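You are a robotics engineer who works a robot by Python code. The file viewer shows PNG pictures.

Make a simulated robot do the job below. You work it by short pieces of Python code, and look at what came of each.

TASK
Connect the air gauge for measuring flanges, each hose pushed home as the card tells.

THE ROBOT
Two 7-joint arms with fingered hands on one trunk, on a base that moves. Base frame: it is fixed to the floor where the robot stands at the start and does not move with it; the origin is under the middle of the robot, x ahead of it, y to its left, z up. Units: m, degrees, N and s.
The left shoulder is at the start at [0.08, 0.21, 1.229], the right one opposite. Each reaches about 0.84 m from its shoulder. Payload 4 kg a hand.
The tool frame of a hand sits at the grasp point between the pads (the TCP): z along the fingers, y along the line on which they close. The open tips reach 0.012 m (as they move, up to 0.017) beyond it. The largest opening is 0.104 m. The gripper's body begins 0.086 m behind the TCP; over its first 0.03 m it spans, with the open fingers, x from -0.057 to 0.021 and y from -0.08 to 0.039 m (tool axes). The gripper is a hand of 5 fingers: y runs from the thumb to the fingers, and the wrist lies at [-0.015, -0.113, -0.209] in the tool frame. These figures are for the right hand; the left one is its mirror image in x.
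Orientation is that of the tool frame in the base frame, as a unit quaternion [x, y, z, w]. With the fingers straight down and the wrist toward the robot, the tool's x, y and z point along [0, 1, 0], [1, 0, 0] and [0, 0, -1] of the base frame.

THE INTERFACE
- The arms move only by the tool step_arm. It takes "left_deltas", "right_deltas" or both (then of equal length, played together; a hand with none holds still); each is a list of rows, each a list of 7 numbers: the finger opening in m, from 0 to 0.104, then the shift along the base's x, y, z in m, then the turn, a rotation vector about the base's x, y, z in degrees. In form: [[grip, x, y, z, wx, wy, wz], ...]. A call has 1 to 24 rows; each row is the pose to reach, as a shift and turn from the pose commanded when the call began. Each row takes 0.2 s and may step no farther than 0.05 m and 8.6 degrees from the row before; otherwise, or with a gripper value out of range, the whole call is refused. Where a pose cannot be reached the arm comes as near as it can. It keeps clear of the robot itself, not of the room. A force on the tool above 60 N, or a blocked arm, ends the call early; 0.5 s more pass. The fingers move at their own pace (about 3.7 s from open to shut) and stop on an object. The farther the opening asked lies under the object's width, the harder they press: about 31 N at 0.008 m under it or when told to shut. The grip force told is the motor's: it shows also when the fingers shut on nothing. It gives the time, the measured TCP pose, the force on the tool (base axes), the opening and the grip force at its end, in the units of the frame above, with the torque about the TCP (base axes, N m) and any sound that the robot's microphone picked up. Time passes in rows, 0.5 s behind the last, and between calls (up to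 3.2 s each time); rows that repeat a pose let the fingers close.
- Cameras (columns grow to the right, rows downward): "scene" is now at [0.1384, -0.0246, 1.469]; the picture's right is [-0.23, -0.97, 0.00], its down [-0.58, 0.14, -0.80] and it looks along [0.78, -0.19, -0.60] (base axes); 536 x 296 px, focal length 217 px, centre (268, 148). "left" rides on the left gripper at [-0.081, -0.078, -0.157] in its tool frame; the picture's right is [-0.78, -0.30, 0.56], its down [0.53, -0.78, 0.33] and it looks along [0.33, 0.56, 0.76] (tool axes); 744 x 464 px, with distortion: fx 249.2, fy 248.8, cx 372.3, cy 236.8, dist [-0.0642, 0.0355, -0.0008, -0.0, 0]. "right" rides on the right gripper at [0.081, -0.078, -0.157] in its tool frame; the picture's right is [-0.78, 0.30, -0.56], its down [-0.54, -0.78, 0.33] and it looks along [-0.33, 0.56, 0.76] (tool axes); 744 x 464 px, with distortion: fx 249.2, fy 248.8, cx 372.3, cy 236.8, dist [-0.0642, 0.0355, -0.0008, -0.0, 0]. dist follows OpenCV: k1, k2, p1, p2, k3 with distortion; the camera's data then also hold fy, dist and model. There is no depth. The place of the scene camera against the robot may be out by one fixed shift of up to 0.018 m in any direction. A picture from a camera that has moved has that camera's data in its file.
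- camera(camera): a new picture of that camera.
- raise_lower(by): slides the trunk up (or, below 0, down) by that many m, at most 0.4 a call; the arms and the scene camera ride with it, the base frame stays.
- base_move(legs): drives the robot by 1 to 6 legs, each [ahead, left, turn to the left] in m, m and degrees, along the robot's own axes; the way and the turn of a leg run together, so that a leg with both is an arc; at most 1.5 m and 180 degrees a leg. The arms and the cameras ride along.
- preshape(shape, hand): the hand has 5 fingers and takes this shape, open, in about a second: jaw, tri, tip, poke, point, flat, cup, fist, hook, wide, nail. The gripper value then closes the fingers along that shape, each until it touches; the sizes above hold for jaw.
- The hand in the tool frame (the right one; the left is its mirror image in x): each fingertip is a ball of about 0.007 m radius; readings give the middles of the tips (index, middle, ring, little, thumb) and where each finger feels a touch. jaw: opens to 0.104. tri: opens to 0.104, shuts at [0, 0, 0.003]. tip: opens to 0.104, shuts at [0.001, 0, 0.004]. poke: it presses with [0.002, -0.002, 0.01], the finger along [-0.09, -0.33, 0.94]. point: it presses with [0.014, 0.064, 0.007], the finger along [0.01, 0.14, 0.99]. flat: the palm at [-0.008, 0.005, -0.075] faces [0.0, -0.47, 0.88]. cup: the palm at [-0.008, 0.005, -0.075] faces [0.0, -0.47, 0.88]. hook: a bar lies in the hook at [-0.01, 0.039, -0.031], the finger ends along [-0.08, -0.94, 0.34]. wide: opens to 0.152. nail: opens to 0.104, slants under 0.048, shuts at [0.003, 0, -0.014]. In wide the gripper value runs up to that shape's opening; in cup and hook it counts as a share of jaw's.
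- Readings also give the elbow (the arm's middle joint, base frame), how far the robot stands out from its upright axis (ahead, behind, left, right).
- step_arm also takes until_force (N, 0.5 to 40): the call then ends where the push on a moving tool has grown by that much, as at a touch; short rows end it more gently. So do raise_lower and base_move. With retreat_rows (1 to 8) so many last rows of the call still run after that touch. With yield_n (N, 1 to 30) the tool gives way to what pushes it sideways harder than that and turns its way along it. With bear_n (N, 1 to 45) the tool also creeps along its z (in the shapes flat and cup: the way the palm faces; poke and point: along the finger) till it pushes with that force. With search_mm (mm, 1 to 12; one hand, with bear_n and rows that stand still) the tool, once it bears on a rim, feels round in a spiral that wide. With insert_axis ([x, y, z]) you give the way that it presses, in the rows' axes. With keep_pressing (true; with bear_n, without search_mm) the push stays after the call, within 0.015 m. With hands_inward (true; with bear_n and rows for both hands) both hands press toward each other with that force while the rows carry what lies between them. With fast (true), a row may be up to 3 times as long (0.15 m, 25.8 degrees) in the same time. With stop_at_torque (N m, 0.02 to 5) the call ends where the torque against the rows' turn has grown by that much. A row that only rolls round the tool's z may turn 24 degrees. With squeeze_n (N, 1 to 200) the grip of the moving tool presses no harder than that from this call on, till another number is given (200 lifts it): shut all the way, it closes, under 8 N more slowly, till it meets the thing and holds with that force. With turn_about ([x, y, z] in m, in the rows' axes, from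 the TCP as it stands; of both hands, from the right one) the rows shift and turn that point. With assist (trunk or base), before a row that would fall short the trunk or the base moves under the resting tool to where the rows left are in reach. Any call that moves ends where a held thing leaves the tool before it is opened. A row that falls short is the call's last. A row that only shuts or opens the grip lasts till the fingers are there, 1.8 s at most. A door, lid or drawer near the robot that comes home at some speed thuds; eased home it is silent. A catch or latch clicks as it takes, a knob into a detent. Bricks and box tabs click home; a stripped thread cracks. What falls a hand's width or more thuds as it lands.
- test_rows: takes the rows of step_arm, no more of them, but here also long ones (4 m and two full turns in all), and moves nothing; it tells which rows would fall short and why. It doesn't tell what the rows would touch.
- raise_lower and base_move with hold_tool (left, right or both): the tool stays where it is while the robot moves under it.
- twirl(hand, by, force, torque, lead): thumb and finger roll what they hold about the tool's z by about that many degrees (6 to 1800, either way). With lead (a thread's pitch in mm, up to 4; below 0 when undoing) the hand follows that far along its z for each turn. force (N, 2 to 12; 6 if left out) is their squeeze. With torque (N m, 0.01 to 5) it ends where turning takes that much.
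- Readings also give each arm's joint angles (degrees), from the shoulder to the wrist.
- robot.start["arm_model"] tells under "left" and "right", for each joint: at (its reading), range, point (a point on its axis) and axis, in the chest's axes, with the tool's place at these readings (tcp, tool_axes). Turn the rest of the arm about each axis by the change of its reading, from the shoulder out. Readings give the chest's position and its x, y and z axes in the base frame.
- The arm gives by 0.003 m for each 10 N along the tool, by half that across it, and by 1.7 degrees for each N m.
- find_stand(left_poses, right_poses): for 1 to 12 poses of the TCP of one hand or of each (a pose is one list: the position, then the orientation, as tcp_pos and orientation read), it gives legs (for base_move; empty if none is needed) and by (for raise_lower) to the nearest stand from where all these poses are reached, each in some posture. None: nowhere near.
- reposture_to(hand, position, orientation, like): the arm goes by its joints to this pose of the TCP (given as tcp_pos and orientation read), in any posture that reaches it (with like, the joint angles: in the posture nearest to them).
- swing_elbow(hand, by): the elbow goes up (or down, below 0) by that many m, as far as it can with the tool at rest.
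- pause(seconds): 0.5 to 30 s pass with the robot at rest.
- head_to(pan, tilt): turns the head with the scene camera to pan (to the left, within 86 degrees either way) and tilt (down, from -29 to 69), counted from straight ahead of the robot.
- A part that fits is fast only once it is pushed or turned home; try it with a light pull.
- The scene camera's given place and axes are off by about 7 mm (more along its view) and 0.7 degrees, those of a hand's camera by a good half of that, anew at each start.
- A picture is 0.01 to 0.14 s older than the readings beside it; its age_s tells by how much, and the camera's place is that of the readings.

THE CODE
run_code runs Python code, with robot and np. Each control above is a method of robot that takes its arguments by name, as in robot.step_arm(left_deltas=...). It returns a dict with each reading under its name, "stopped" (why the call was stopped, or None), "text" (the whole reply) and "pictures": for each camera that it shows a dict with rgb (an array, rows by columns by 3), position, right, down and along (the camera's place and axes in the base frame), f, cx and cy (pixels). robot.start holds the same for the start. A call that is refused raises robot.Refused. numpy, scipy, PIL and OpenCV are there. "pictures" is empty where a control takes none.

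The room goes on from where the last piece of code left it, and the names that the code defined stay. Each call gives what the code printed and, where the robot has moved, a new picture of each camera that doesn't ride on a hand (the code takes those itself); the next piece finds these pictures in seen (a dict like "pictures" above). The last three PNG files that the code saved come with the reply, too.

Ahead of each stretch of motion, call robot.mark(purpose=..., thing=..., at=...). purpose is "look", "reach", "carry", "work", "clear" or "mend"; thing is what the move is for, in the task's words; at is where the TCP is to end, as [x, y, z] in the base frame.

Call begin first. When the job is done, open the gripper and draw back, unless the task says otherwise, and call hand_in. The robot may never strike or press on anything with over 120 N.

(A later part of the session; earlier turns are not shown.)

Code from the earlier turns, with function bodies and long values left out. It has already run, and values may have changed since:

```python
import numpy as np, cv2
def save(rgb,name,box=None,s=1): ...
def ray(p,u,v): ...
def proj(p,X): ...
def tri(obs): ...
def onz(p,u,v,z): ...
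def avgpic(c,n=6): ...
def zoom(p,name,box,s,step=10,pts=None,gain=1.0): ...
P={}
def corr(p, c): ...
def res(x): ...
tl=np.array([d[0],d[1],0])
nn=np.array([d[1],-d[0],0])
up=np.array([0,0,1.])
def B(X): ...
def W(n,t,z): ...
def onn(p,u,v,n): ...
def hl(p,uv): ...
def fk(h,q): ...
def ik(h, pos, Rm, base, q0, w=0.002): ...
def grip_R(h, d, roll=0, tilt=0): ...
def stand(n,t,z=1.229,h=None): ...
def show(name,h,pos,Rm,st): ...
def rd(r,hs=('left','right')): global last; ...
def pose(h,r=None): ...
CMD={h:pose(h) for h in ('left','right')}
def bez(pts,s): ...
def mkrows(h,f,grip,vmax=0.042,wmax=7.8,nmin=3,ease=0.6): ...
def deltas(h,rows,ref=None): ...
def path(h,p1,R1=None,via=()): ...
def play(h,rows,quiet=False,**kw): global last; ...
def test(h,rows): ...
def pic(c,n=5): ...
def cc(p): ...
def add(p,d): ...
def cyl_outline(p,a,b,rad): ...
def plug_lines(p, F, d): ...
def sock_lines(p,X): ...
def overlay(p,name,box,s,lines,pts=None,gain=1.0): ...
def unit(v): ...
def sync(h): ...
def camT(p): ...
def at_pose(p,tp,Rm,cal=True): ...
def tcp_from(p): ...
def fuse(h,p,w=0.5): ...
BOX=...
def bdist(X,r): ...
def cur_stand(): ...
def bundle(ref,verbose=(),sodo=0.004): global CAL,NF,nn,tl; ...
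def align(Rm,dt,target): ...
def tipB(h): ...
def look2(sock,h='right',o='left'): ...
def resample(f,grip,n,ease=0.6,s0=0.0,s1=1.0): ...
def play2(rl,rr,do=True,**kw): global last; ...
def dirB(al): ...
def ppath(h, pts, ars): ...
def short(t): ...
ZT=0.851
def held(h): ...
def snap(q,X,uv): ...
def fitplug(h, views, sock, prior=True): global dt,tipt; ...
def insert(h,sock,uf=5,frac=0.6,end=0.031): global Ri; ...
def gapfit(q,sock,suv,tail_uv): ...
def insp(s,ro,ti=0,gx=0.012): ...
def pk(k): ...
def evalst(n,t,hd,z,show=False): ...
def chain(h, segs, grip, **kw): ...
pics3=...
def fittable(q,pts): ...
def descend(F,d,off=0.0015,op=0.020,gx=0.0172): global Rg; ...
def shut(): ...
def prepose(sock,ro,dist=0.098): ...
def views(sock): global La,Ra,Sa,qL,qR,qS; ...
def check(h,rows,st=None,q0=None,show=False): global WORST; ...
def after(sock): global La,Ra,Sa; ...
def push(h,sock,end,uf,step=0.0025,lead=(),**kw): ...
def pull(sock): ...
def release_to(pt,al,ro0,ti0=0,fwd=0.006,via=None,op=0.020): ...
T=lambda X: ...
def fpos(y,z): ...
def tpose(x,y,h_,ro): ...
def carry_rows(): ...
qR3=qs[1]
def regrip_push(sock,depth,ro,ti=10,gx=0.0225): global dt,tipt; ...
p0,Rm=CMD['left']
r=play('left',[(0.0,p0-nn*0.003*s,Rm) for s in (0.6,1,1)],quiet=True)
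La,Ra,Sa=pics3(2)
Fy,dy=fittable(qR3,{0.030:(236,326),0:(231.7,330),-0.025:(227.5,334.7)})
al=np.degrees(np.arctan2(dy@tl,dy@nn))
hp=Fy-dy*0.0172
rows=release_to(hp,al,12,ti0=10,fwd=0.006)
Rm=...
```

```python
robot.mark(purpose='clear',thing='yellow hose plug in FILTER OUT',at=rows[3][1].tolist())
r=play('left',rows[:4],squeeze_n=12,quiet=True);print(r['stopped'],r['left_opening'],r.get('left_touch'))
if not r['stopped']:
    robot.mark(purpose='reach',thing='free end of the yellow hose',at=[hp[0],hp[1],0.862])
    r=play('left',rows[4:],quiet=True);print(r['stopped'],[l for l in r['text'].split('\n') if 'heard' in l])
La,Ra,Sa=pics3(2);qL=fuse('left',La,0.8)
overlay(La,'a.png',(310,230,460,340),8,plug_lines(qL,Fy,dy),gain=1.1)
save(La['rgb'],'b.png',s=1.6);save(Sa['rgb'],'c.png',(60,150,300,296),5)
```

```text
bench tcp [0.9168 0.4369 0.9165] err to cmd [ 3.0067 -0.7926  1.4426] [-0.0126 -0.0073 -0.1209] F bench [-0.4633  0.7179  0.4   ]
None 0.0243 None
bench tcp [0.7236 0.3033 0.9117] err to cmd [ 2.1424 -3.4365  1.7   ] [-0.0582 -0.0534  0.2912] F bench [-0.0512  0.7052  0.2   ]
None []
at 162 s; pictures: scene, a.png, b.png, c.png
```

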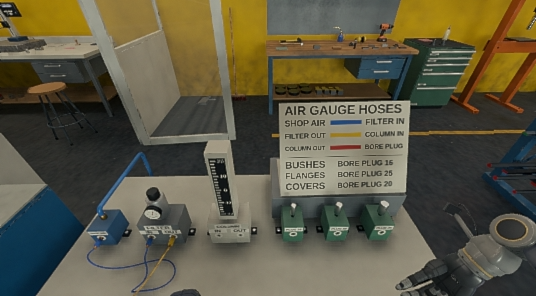

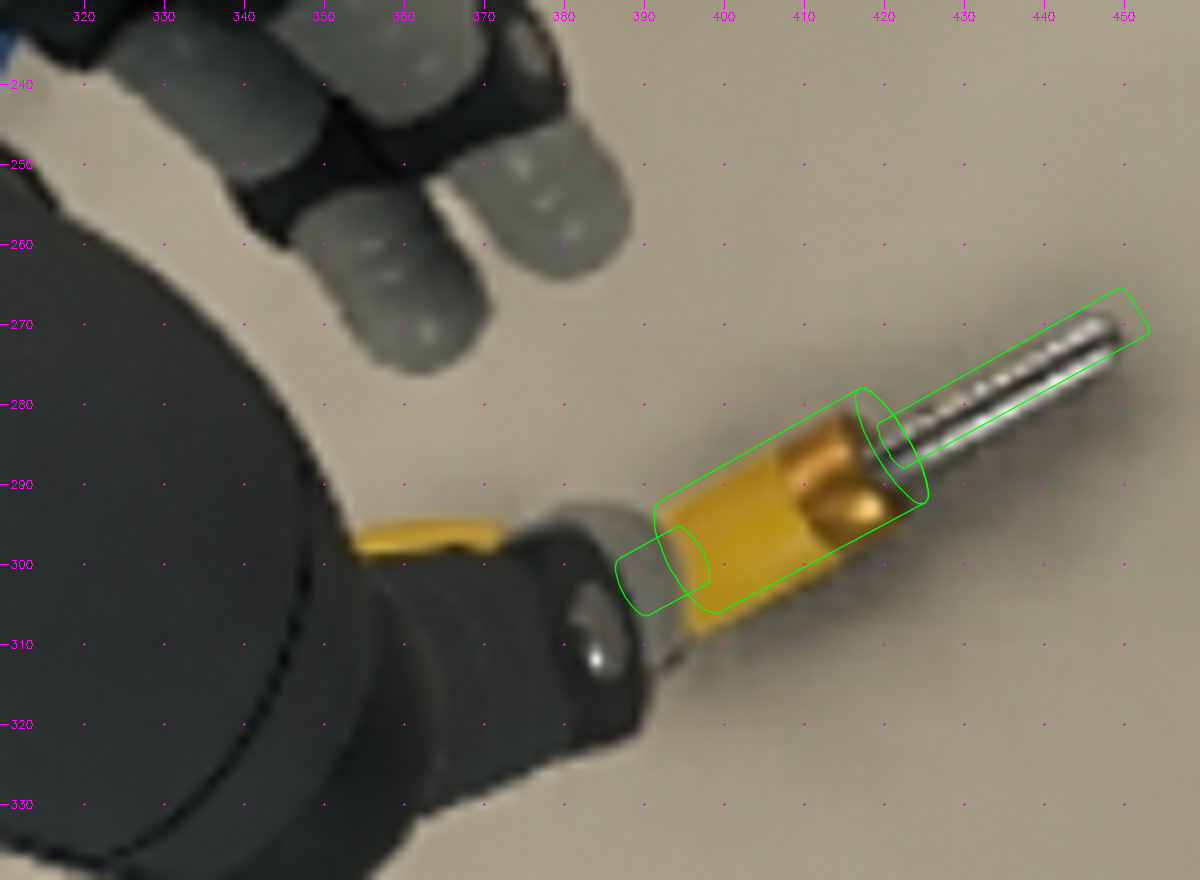

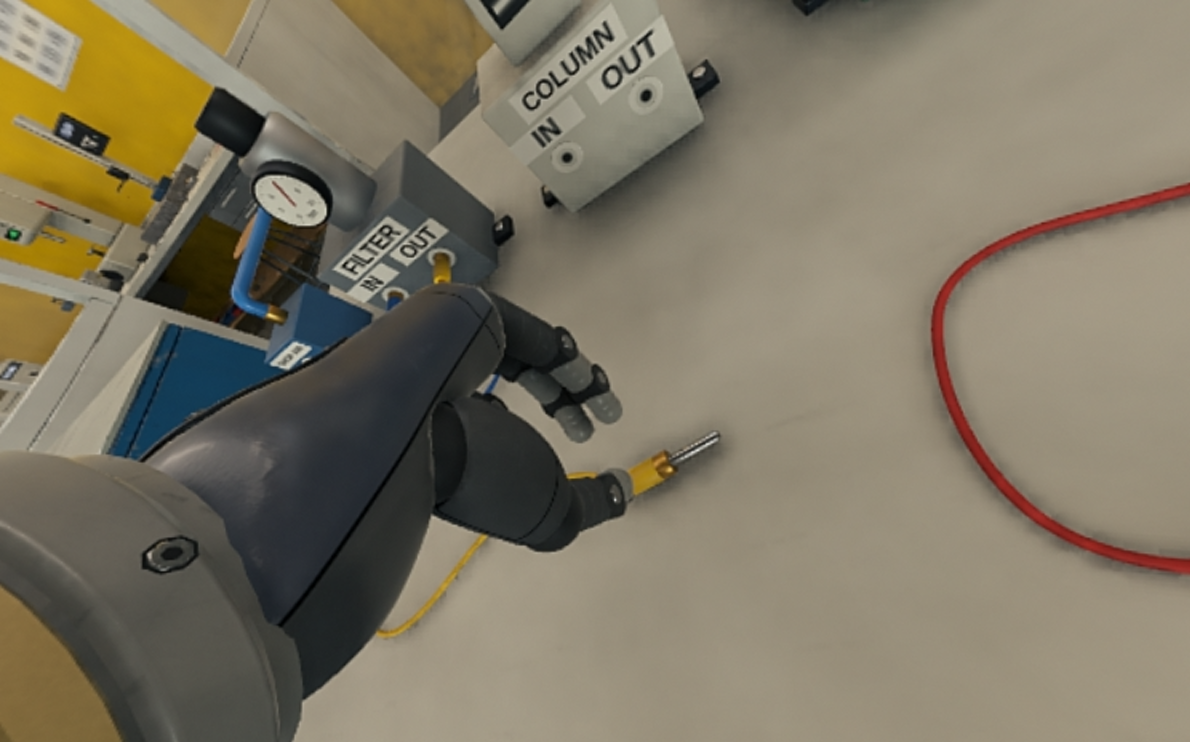

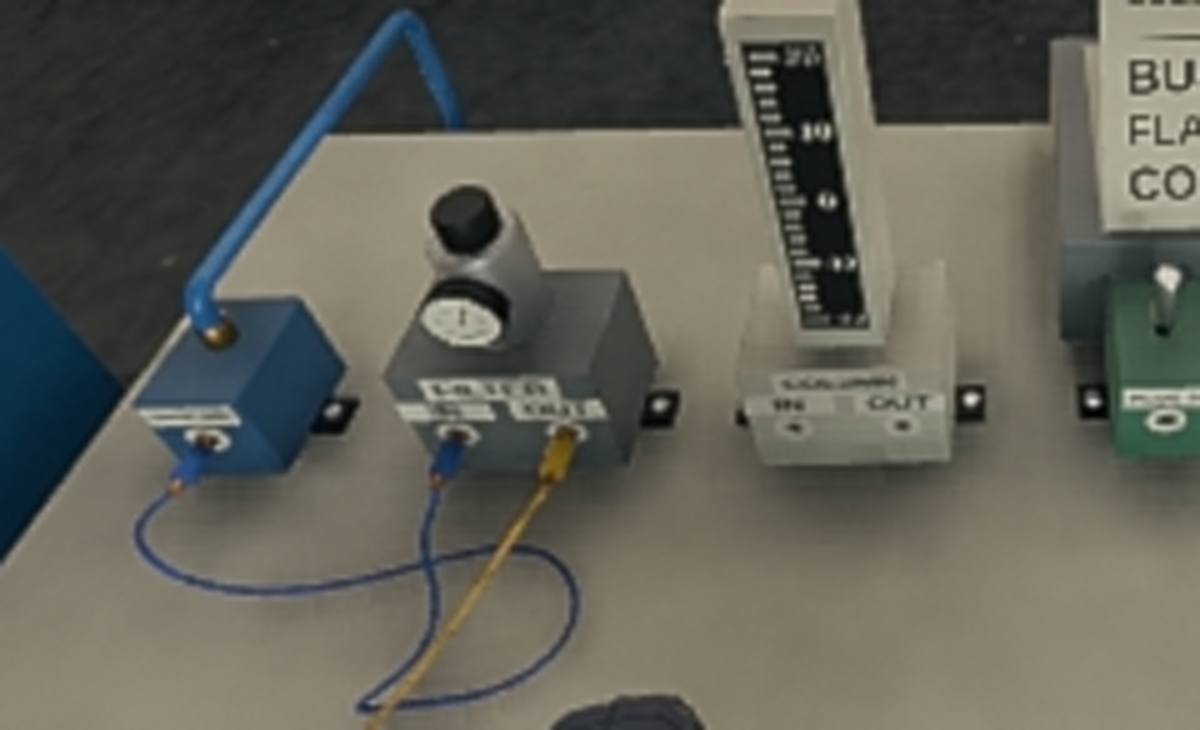

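```python
F,d=fittable(qL,{0.030:(448.3,271.8),0:(418.7,287.8),-0.024:(395.2,300.7)})
G=F-d*0.0172
robot.mark(purpose='reach',thing='free end of the yellow hose',at=[G[0],G[1],0.862])
ok=descend(F,d);print(ok)
if ok: print(shut())
La,Ra,Sa=pics3(1);qL=fuse('left',La,0.8)
overlay(La,'a.png',(324,215,474,330),7,plug_lines(qL,F,d),gain=1.1)
```

```text
F [0.7217 0.2926 0.858 ] alpha -81.5 res [-0.   0.7 -0.7]
bench tcp [0.7222 0.311  0.8755] err to cmd [ 1.7805  0.8312 -0.5   ] [ 0.1774  0.0214 -0.0362] F bench [-0.4759  0.3057 -0.1   ]
bench tcp [0.7215 0.3127 0.8617] err to cmd [0. 0. 0.] [0. 0. 0.] F bench [ 0.3357 -0.1316  0.    ]
stopped in row 6 (left hand): the force on the tool changed by as much as was asked; the commanded pose now lies on the row's line, as far along as the tool got None
True
bench tcp [0.7213 0.3129 0.8612] err to cmd [0. 0. 0.] [0. 0. 0.] F bench [ 0.0087 -0.5098  2.7   ]
grip 0.0087 12.2 [[-0.0085, 0.006, 0.004], [0.007, 0.0061, 0.0038], None, None, [-0.0003, -0.0074, 0.0043]] [[-0.008, 0.0112, 0.0039], [0.0089, 0.0107, 0.0036], [0.0254, -0.0053, -0.065], [0.0374, -0.0047, -0.0702], [0.0001, -0.0111, 0.0033]]
True
at 167 s; pictures: scene, a.png
```

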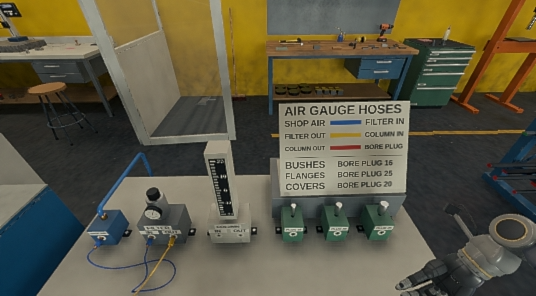

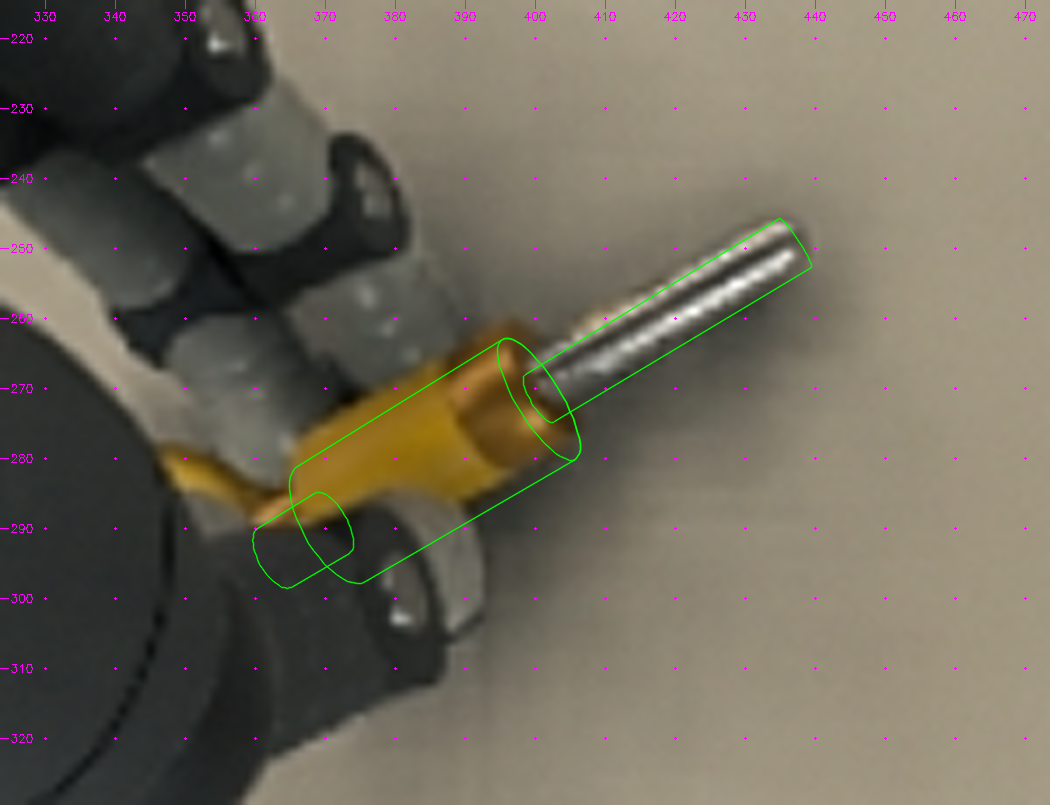

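```python
print(BOX)
for ro in (35,42,50,57,65):
    print(ro);check('left',[(0,prepose('cin',ro),grip_R('left',nn,ro)),(0,*insp('cin',ro,0,0.012))])
al=-81.5
ro=50
p0=CMD['left'][0];pp=prepose('cin',ro,0.095)
f=ppath('left',[p0+up*0.06,pp-nn*0.07+up*0.02,pp],[(al,2,0),(al,2,0),(0,ro*0.6,0),(0,ro,0)])
rows=mkrows('left',f,0.0)
check('left',rows,show=True);print(test('left',rows)['text'])
```

```text
{'tower': ((0.966, 1.03), (0.228, 0.288), (0.95, 1.22)), 'reg': ((0.951, 1.025), (0.438, 0.498), (0.95, 1.055)), 'filter': ((0.95, 1.03), (0.405, 0.53), (0.85, 0.957)), 'col': ((0.95, 1.03), (0.195, 0.32), (0.85, 0.957)), 'shop': ((0.95, 1.03), (0.626, 0.69), (0.85, 0.932)), 'pipe': ((0.98, 1.3), (0.648, 0.668), (0.93, 0.985)), 'g1': ((0.95, 1.03), (0.026, 0.09), (0.85, 0.932)), 'g2': ((0.95, 1.03), (-0.113, -0.05), (0.85, 0.932)), 'g3': ((0.95, 1.03), (-0.253, -0.19), (0.85, 0.932)), 'pin1': ((0.98, 1.0), (0.048, 0.068), (0.93, 0.99)), 'pin2': ((0.978, 1.002), (-0.093, -0.07), (0.93, 0.99)), 'pin3': ((0.975, 1.005), (-0.236, -0.207), (0.93, 0.99)), 'card0': ((1.045, 1.25), (-0.33, 0.125), (0.85, 1.02)), 'card1': ((1.085, 1.25), (-0.33, 0.1), (1.02, 1.1)), 'card2': ((1.135, 1.25), (-0.33, 0.1), (1.1, 1.23)), 'bench': ((0.583, 1.28), (-0.38, 0.78), (0.81, 0.8505)), 'cab': ((0.45, 1.1), (0.885, 1.4), (0, 1.0))}
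35
{'cam': (0.0, 'tower', 1), 'wrist': (0.008, 'tower', 1), 'w6': (-0.008, 'tower', 1), 'palm': (0.018, 'tower', 1), 'knuckle': (0.02, 'col', 1), 'pip': (0.005, 'col', 1), 'little': (0.047, 'col', 1)} q [ 13.  66. -78.  58.  62. -88. 122.] 0.0
42
{'cam': (0.023, 'tower', 1), 'wrist': (0.023, 'tower', 1), 'w6': (0.013, 'tower', 1), 'palm': (0.029, 'tower', 1), 'knuckle': (0.026, 'col', 1), 'pip': (0.006, 'col', 1), 'little': (0.049, 'col', 1)} q [ 16.  65. -78.  58.  67. -84. 118.] 0.0
50
{'cam': (0.043, 'reg', 1), 'wrist': (0.033, 'reg', 1), 'w6': (0.031, 'reg', 1), 'palm': (0.032, 'col', 1), 'knuckle': (0.03, 'filter', 1), 'pip': (0.006, 'col', 1)} q [ 19.  63. -76.  57.  72. -81. 113.] 0.0
57
{'cam': (0.021, 'reg', 1), 'wrist': (0.016, 'reg', 1), 'w6': (0.006, 'reg', 1), 'palm': (0.025, 'filter', 1), 'knuckle': (0.026, 'filter', 1), 'pip': (0.006, 'col', 1), 'little': (0.045, 'bench', 0)} q [ 21.  61. -75.  56.  78. -79. 107.] 0.0
65
{'cam': (-0.001, 'reg', 1), 'wrist': (-0.001, 'reg', 1), 'w6': (-0.017, 'reg', 1), 'palm': (0.009, 'filter', 1), 'knuckle': (0.024, 'filter', 1), 'pip': (0.005, 'col', 1), 'little': (0.036, 'bench', 1)} q [ 23.  59. -73.  52.  84. -78. 100.] 0.0
0 [0.7218 0.3129 0.8651] [  45.   64. -130.  120.    9.  -76.   98.] 0.0
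1 [0.7221 0.3128 0.8696] [  44.   64. -129.  121.   10.  -77.   98.] 0.0
2 [0.7229 0.3125 0.8747] [  44.   64. -128.  121.   12.  -78.   98.] 0.0
3 [0.7243 0.3121 0.8801] [  44.   64. -126.  122.   14.  -80.   98.] 0.0
4 [0.7265 0.3115 0.8856] [  43.   63. -123.  122.   16.  -83.   98.] 0.0
5 [0.7295 0.3107 0.8909] [  41.   63. -120.  121.   20.  -86.   99.] 0.0
6 [0.7334 0.3097 0.8958] [  40.   62. -116.  120.   23.  -89.  100.] 0.0
7 [0.7384 0.3085 0.9002] [  38.   60. -111.  118.   27.  -93.  101.] 0.0
8 [0.7443 0.3071 0.904 ] [  36.   59. -107.  116.   30.  -96.  103.] 0.0
9 [0.7512 0.3055 0.907 ] [  35.   58. -102.  113.   34.  -99.  106.] 0.0
10 [0.759  0.3039 0.9092] [  33.   57.  -97.  109.   38. -101.  108.] 0.0
11 [0.7675 0.3022 0.9107] [  32.   56.  -93.  106.   41. -103.  111.] 0.0
12 [0.7765 0.3006 0.9114] [  31.   55.  -89.  103.   43. -104.  114.] 0.0
13 [0.786  0.299  0.9114] [  31.   54.  -86.  100.   46. -104.  117.] 0.0
14 [0.7958 0.2976 0.9108] [  31.   53.  -83.   97.   47. -103.  119.] 0.0
15 [0.8055 0.2964 0.9098] [  31.   52.  -80.   94.   49. -102.  121.] 0.0
16 [0.815  0.2954 0.9084] [  31.   51.  -78.   92.   50. -101.  122.] 0.0
17 [0.8241 0.2945 0.9067] [ 32.  50. -76.  90.  52. -99. 123.] 0.0
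18 [0.8326 0.294  0.9049] [ 32.  49. -75.  88.  53. -97. 122.] 0.0
19 [0.8403 0.2936 0.9031] [ 32.  49. -73.  86.  54. -96. 122.] 0.0
20 [0.8471 0.2933 0.9013] [ 32.  48. -72.  85.  55. -94. 121.] 0.0
21 [0.8527 0.2932 0.8998] [ 32.  48. -72.  83.  56. -93. 120.] 0.0
22 [0.857  0.2932 0.8986] [ 32.  48. -71.  82.  57. -92. 118.] 0.0
{'cam': (0.037, 'tower', 17), 'pip': (0.035, 'bench', 0)} q [ 32.  48. -71.  82.  57. -92. 118.] 0.0
23 rows; every row is in reach
left fingertips at the last pose, as now bent (base frame): [[0.908, 0.106, 0.887], [0.892, 0.11, 0.887], [0.885, 0.154, 0.945], [0.874, 0.161, 0.947], [0.898, 0.094, 0.905]]
every row is in reach
left fingertips at the last pose, as now bent (base frame): [[0.908, 0.106, 0.887], [0.892, 0.11, 0.887], [0.885, 0.154, 0.945], [0.874, 0.161, 0.947], [0.898, 0.094, 0.905]]
at 167 s; pictures: scene
```

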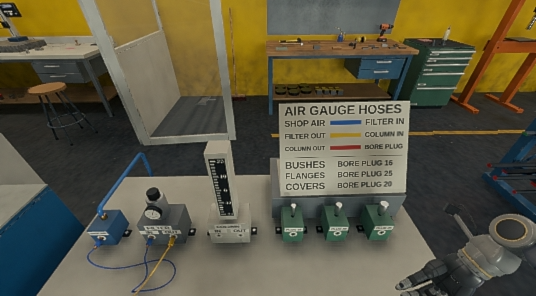

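```python
ro=48
p0=CMD['left'][0];pp=prepose('cin',ro,0.095)
f=ppath('left',[p0+up*0.07,pp-nn*0.07+up*0.02,pp],[(al,2,0),(al*0.85,2,0),(-8,ro*0.6,0),(0,ro,0)])
rows=mkrows('left',f,0.0,ease=0.4)
check('left',rows);print(len(rows));assert WORST>0.015 and 'every row' in test('left',rows)['text']
robot.mark(purpose='carry',thing='yellow hose plug to COLUMN IN',at=insp('cin',ro,0,0.0172)[0].tolist())
r=play('left',rows,quiet=True);print(r['stopped'],r['left_touch'],r['left_opening'])
views('cin')
```

```text
{'cam': (0.032, 'tower', 14), 'pip': (0.037, 'bench', 18)} q [ 30.  47. -70.  82.  54. -94. 119.] 0.0
19
19 rows; every row is in reach
left fingertips at the last pose, as now bent (base frame): [[0.908, 0.106, 0.887], [0.892, 0.11, 0.887], [0.885, 0.152, 0.946], [0.874, 0.159, 0.949], [0.897, 0.094, 0.905]]
bench tcp [0.8563 0.2926 0.8978] err to cmd [-0.8879 -0.332  -0.9183] [-0.0721  0.0465 -0.0487] F bench [ 0.2167 -0.0552  0.6   ]
None [[-0.0083, 0.0057, 0.0038], [0.0065, 0.0076, 0.0043], None, None, [-0.0001, -0.0072, 0.0043]] 0.0087
socket px L 496.85586797313226 208.66037720072327 R [ 91.9096 288.2546] S [218.1432 234.9082]
at 172 s; pictures: scene, a.png, b.png, c.png
```

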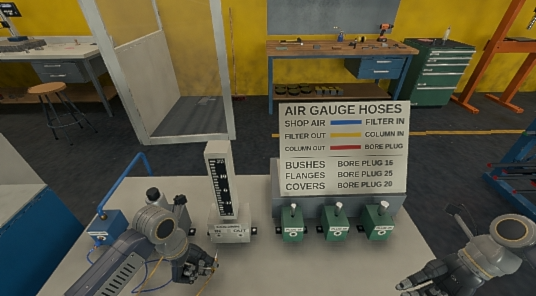

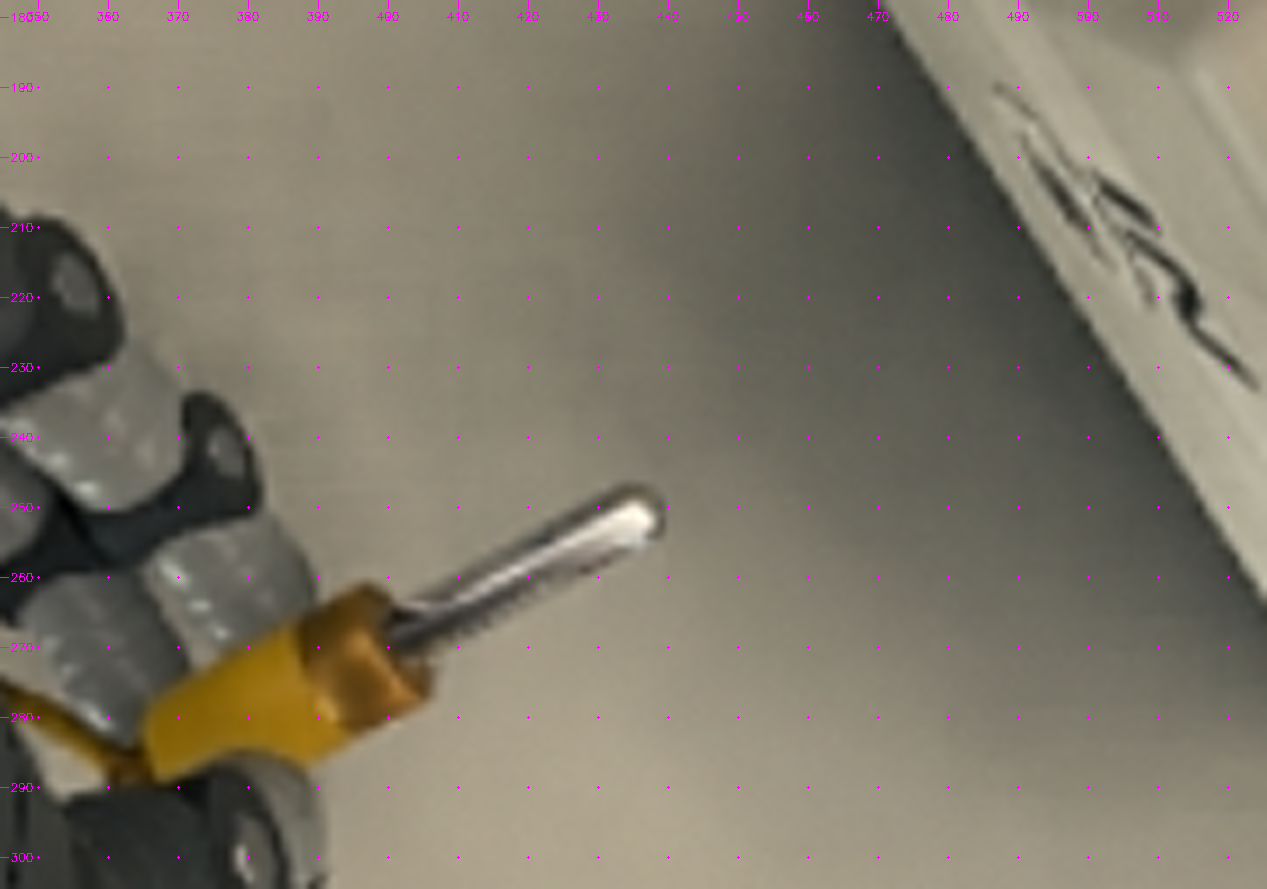

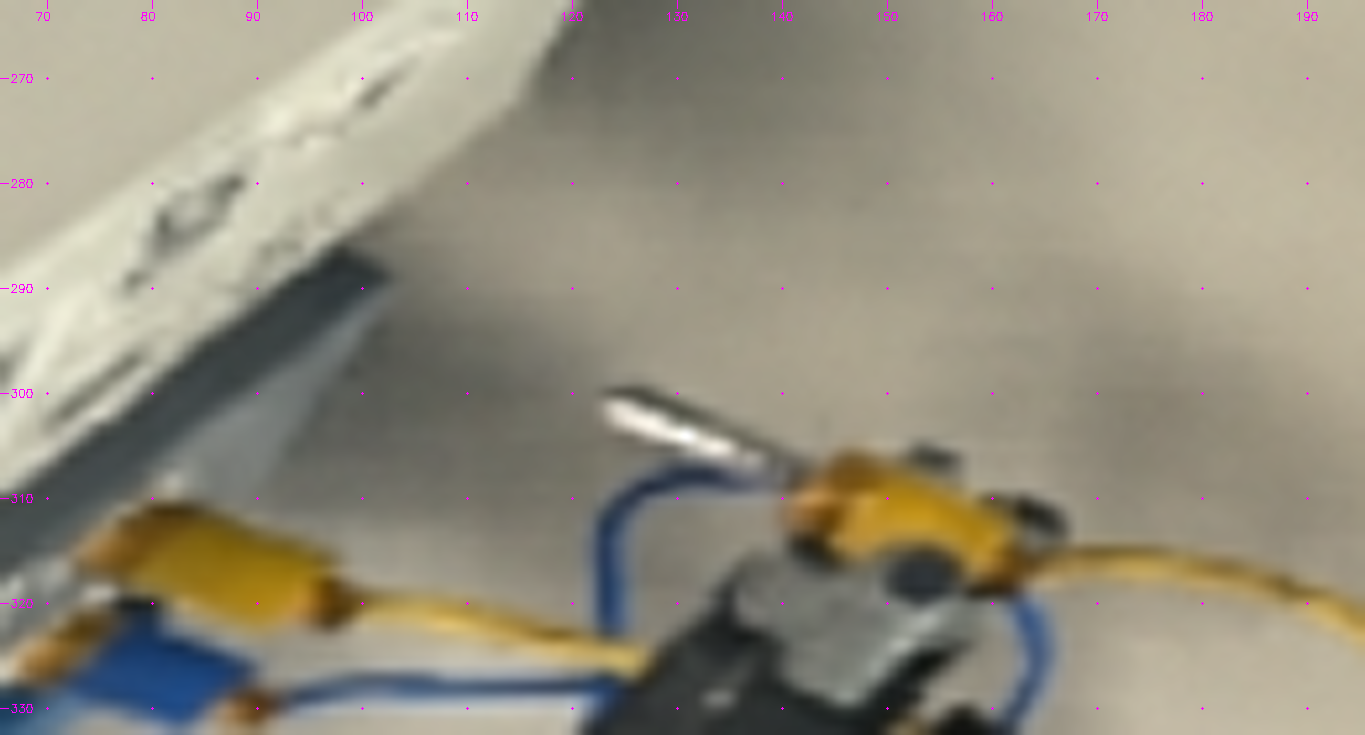

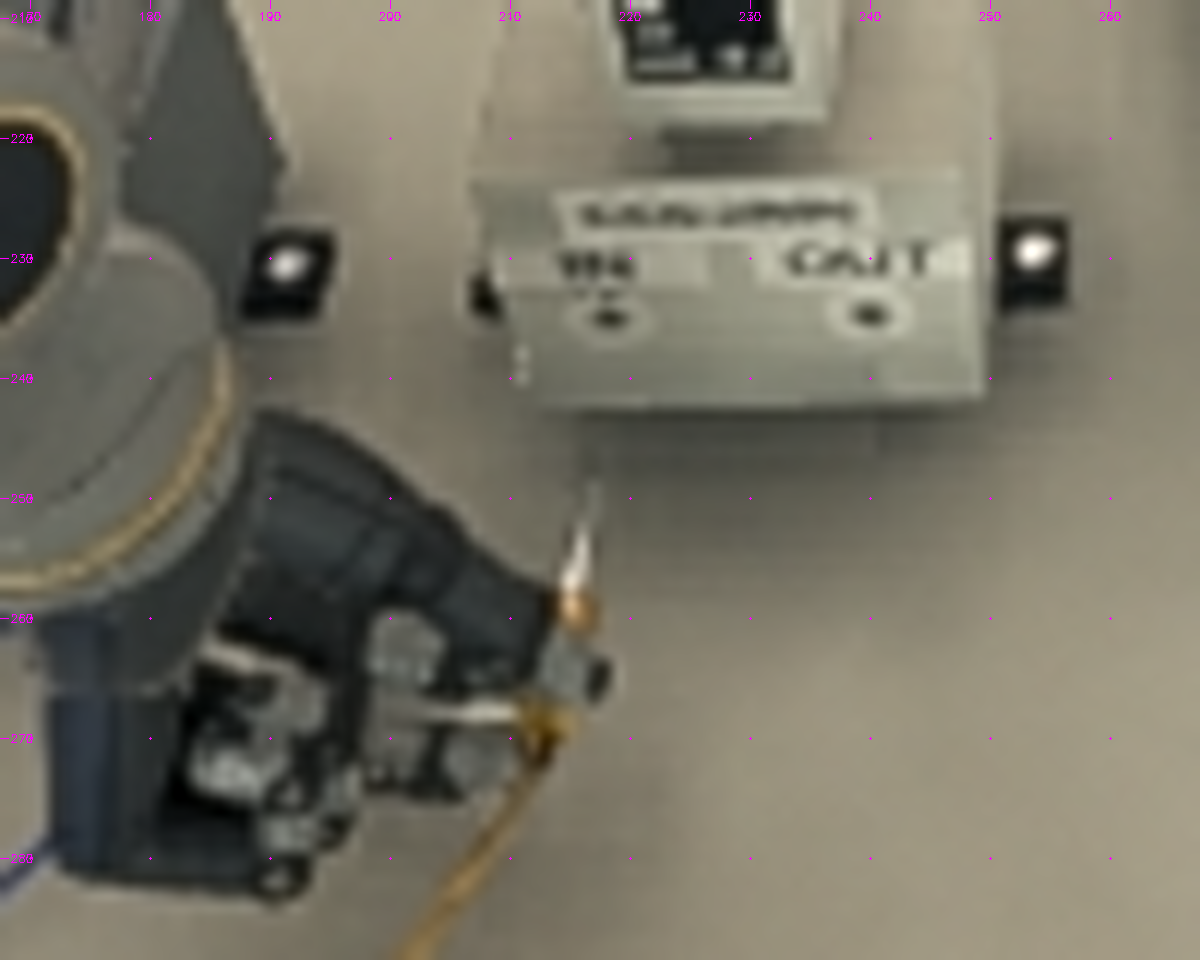

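```python
keep=CMD['left']
print(proj(qR3,P['cin']))
qs,F,d=fitplug('left',[(qL,(496.3,205.8),{0.030:(438.3,249.8),0:(401.6,269.2)}),(qR3,None,{0.030:(122.6,300.6),0:(142.6,308.7),-0.035:(163.3,317.0)}),(qS,(218.2,234.9),{0.030:(216.8,248.8),-0.003:(215.4,259.0),-0.035:(212.4,272.3)})],'cin')
overlay(La,'a.png',(470,180,530,235),16,sock_lines(qs[0],P['cin']),gain=1.3)
overlay(Ra,'b.png',(70,265,180,330),11,plug_lines(qs[1],F,d)+sock_lines(qs[1],P['cin']),gain=1.1)
overlay(Sa,'c.png',(195,222,245,282),16,plug_lines(qs[2],F,d)+sock_lines(qs[2],P['cin']),gain=1.2)
```

```text
[[ 91.7253 287.1082]]
cam shift [-0.6733 -1.5845  0.5374]
cam shift [-0.0364  0.1691  0.0192]
res [ 0.8 -0.6  0.1  0.3  0.5  0.8 -0.   0.3  0.8  1.3  0.6 -1.3 -1.4  2.1  0.3 -0.9  1.1  1.  -0.6 -0.4]
tool F [-0.0208 -0.001   0.0055] dir [-0.9978 -0.0623 -0.0214] tip [-0.0507 -0.0029  0.0049] | tip-socket [-0.0446 -0.0043  0.0018] dir bench [ 0.9978 -0.0257  0.0615]
at 172 s; pictures: a.png, b.png, c.png
```

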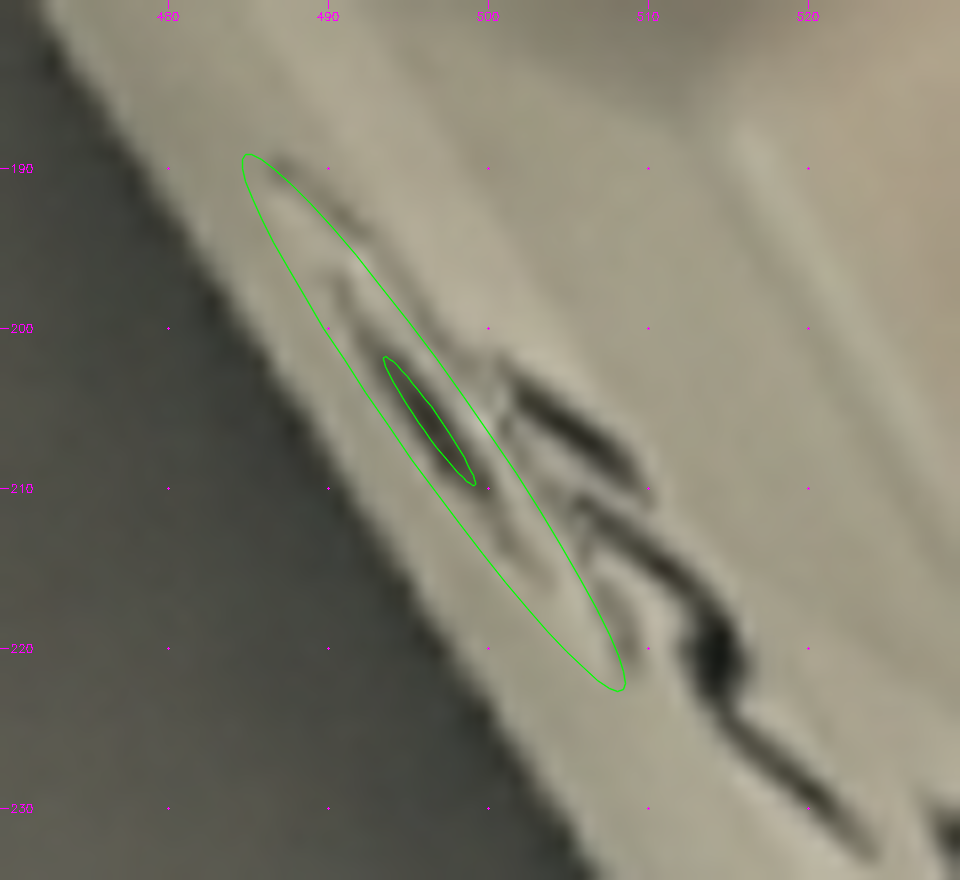

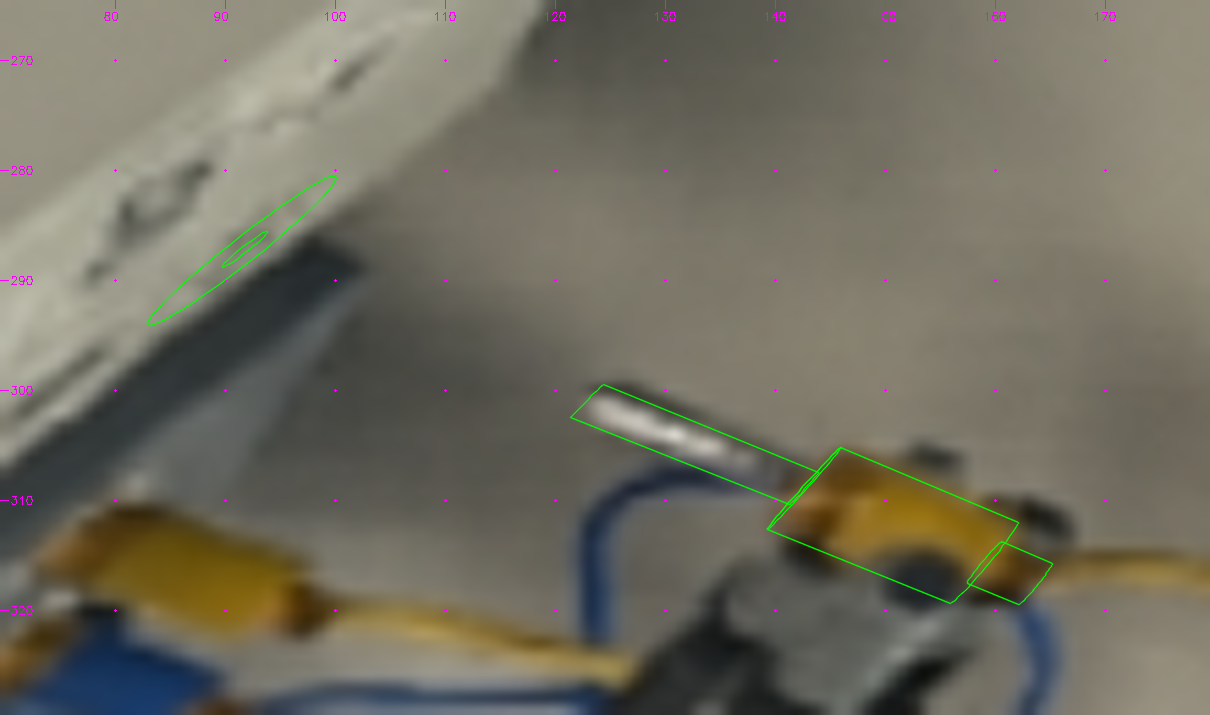

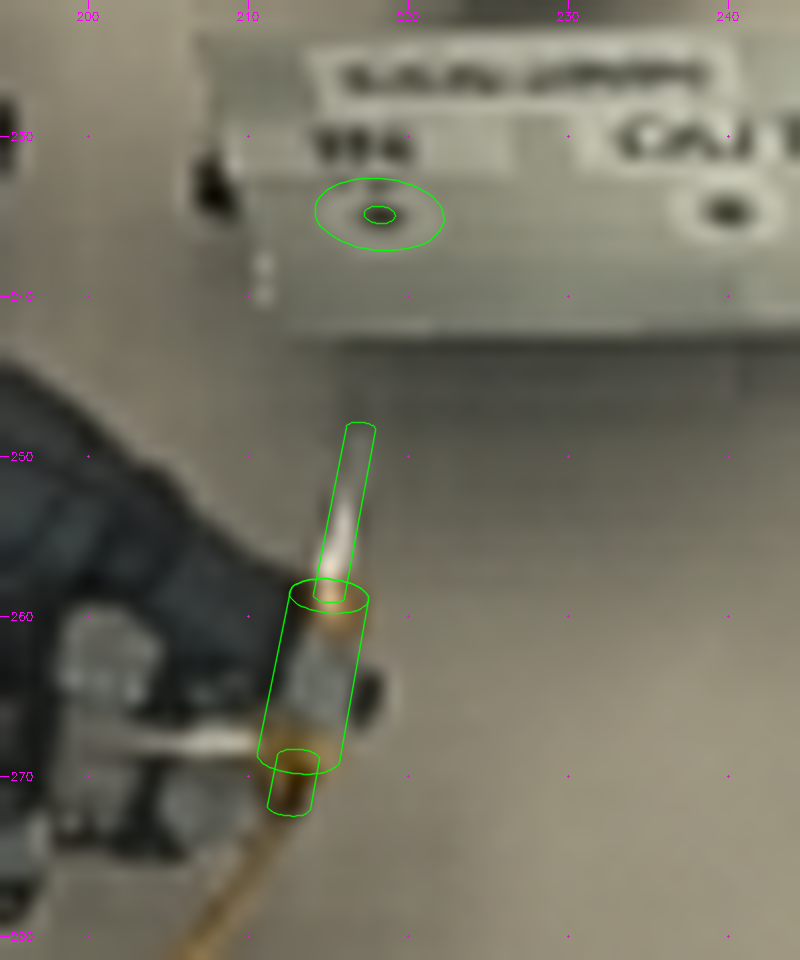

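```python
robot.mark(purpose='work',thing='yellow hose plug into COLUMN IN',at=insp('cin',ro,0,0.0208)[0].tolist())
r=insert('left','cin');after('cin')
```

```text
stopped: stopped in row 12 (left hand): the force on the tool changed by as much as was asked; the commanded pose now lies on the row's line, as far along as the tool got
time: 175.3
left_tcp_pos: [0.9568, 0.0941, 0.8989]
left_orientation: [0.085, 0.91, -0.4, -0.063]
left_force: [2.2, -1.5, -0.9]
left_torque: [-0.01, 0.0, 0.01]
left_opening: 0.0092
left_gripper_force: 12.2
left_shape: tri
left_fingertips: [[-0.008, 0.0112, 0.0039], [0.0089, 0.0107, 0.0036], [0.025, -0.0053, -0.0655], [0.0374, -0.0047, -0.0702], [-0.0001, -0.0119, 0.0035]]
left_touch: [[-0.0084, 0.0062, 0.0041], [0.0063, 0.0059, 0.0047], -, -, [0.0008, -0.0065, 0.004]]
left_joint angles: [19.1, 55.4, -64.6, 64.0, 59.1, -91.7, 114.9]
left_elbow: [0.7327, 0.3599, 1.0896]
left joints allow a turn about the tool's z of: [180.0, -60.0]
trunk travel left (down, up): [-0.644, 0.196]
robot x, y, heading: [0.4299, 0.0555, -0.4]
stands out: [0.592, 0.27, 0.382, 0.605]
chest position: [0.4298, 0.0536, 1.2697]
chest axes: [[1.0, -0.0074, -0.0023], [0.0075, 1.0, 0.0013], [0.0023, -0.0014, 1.0]]
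head pan, tilt: [-13.4, 36.6]
stopped in row 12 (left hand): the force on the tool changed by as much as was asked; the commanded pose now lies on the row's line, as far along as the tool got
bench tcp [0.9149 0.2955 0.8989] err to cmd [0. 0. 0.] [0. 0. 0.] F bench [ 2.4688 -0.9976 -0.9   ]
tip rel socket [ 0.0135  0.0006 -0.0003]
at 175 s; pictures: scene, a.png, b.png, c.png
```

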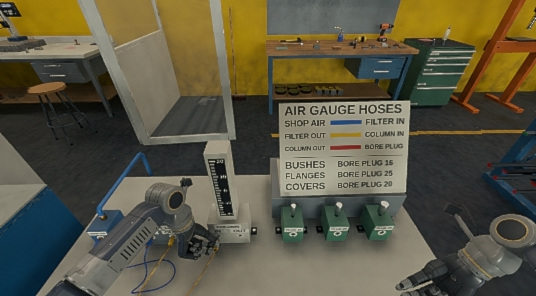

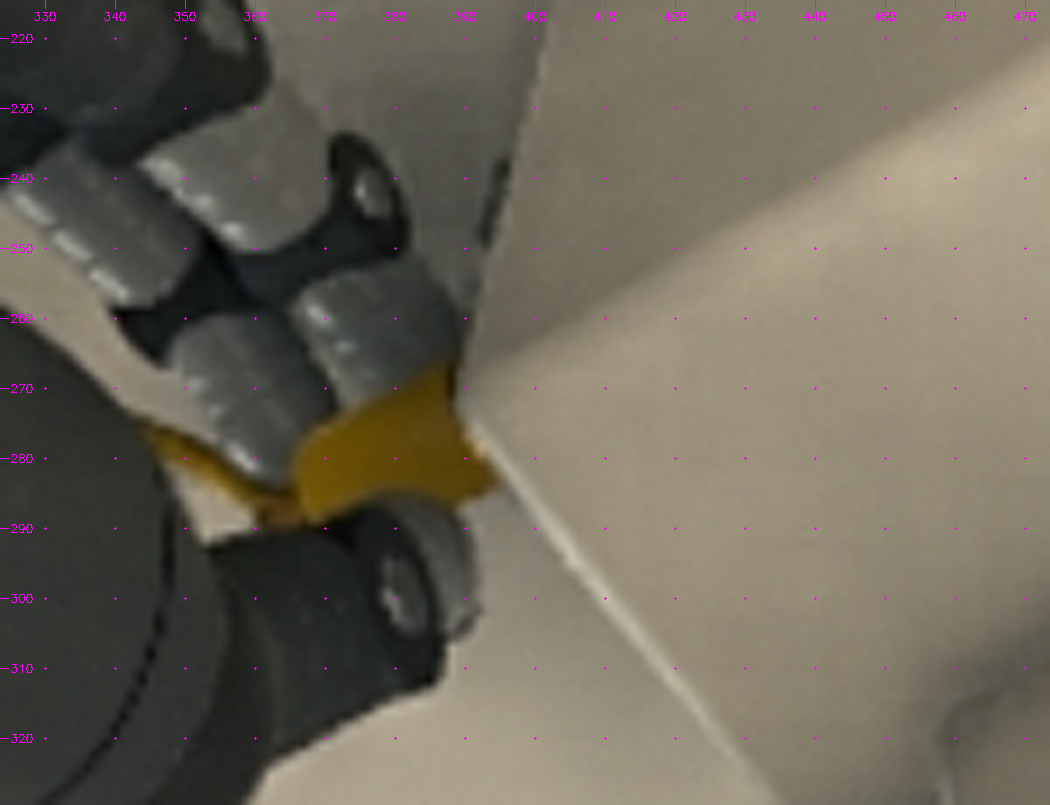

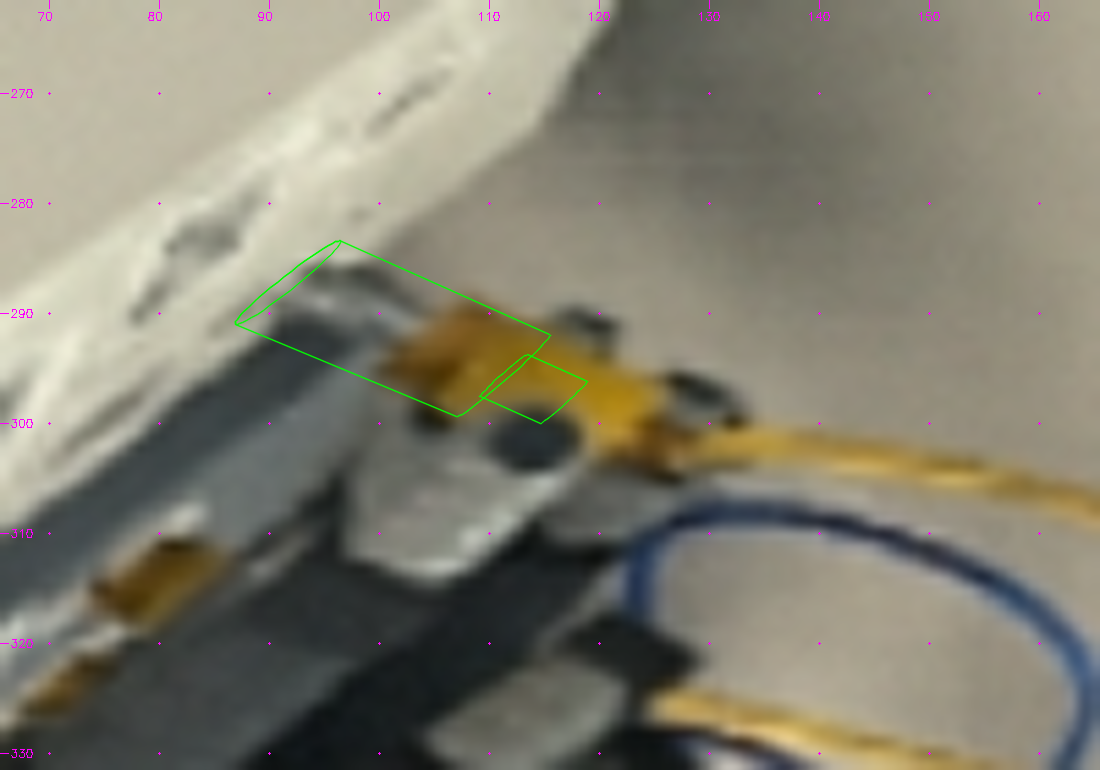

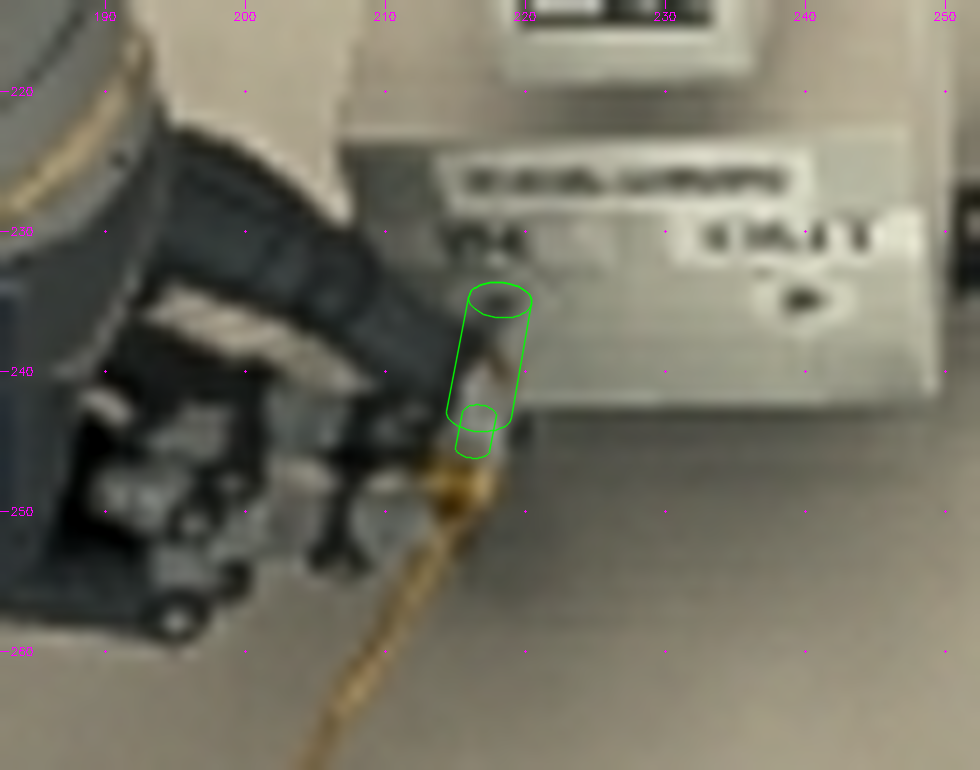

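```python
robot.mark(purpose='work',thing='yellow hose plug into COLUMN IN',at=(CMD['left'][0]+nn*0.018).tolist())
r=push('left','cin',0.042,22,lead=(0.0005,0.001,0.0015,0.0025),squeeze_n=23);after('cin')
```

```text
stopped: stopped in row 12 (left hand): the force on the tool changed by as much as was asked; the commanded pose now lies on the row's line, as far along as the tool got
time: 178.2
left_tcp_pos: [0.9658, 0.0924, 0.898]
left_orientation: [0.081, 0.911, -0.399, -0.064]
left_force: [-2.0, -1.0, 3.0]
left_torque: [-0.01, 0.08, 0.06]
left_opening: 0.0065
left_gripper_force: 23.0
left_shape: tri
left_fingertips: [[-0.01, 0.0107, 0.0025], [0.0083, 0.01, 0.0032], [0.0248, -0.0037, -0.0643], [0.0374, -0.0047, -0.0702], [-0.0001, -0.0111, 0.0023]]
left_touch: [[-0.0093, 0.006, 0.0042], [0.0055, 0.0066, 0.0054], -, -, [0.0003, -0.0081, 0.0038]]
left_joint angles: [17.1, 56.3, -63.4, 60.5, 59.3, -91.4, 113.7]
left_elbow: [0.7379, 0.3523, 1.0946]
left joints allow a turn about the tool's z of: [170.0, -50.0]
trunk travel left (down, up): [-0.644, 0.196]
robot x, y, heading: [0.4303, 0.0554, -0.4]
stands out: [0.601, 0.27, 0.375, 0.605]
chest position: [0.4298, 0.0551, 1.2691]
chest axes: [[1.0, -0.0077, -0.0015], [0.0077, 1.0, 0.0013], [0.0015, -0.0013, 1.0]]
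head pan, tilt: [-13.4, 36.6]
stopped in row 12 (left hand): the force on the tool changed by as much as was asked; the commanded pose now lies on the row's line, as far along as the tool got
bench tcp [0.924  0.2958 0.898 ] err to cmd [0. 0. 0.] [0. 0. 0.] F bench [-1.7414 -1.4026  3.    ]
tip rel socket [ 0.0226  0.0012 -0.0015]
at 178 s; pictures: scene, a.png, b.png, c.png
```

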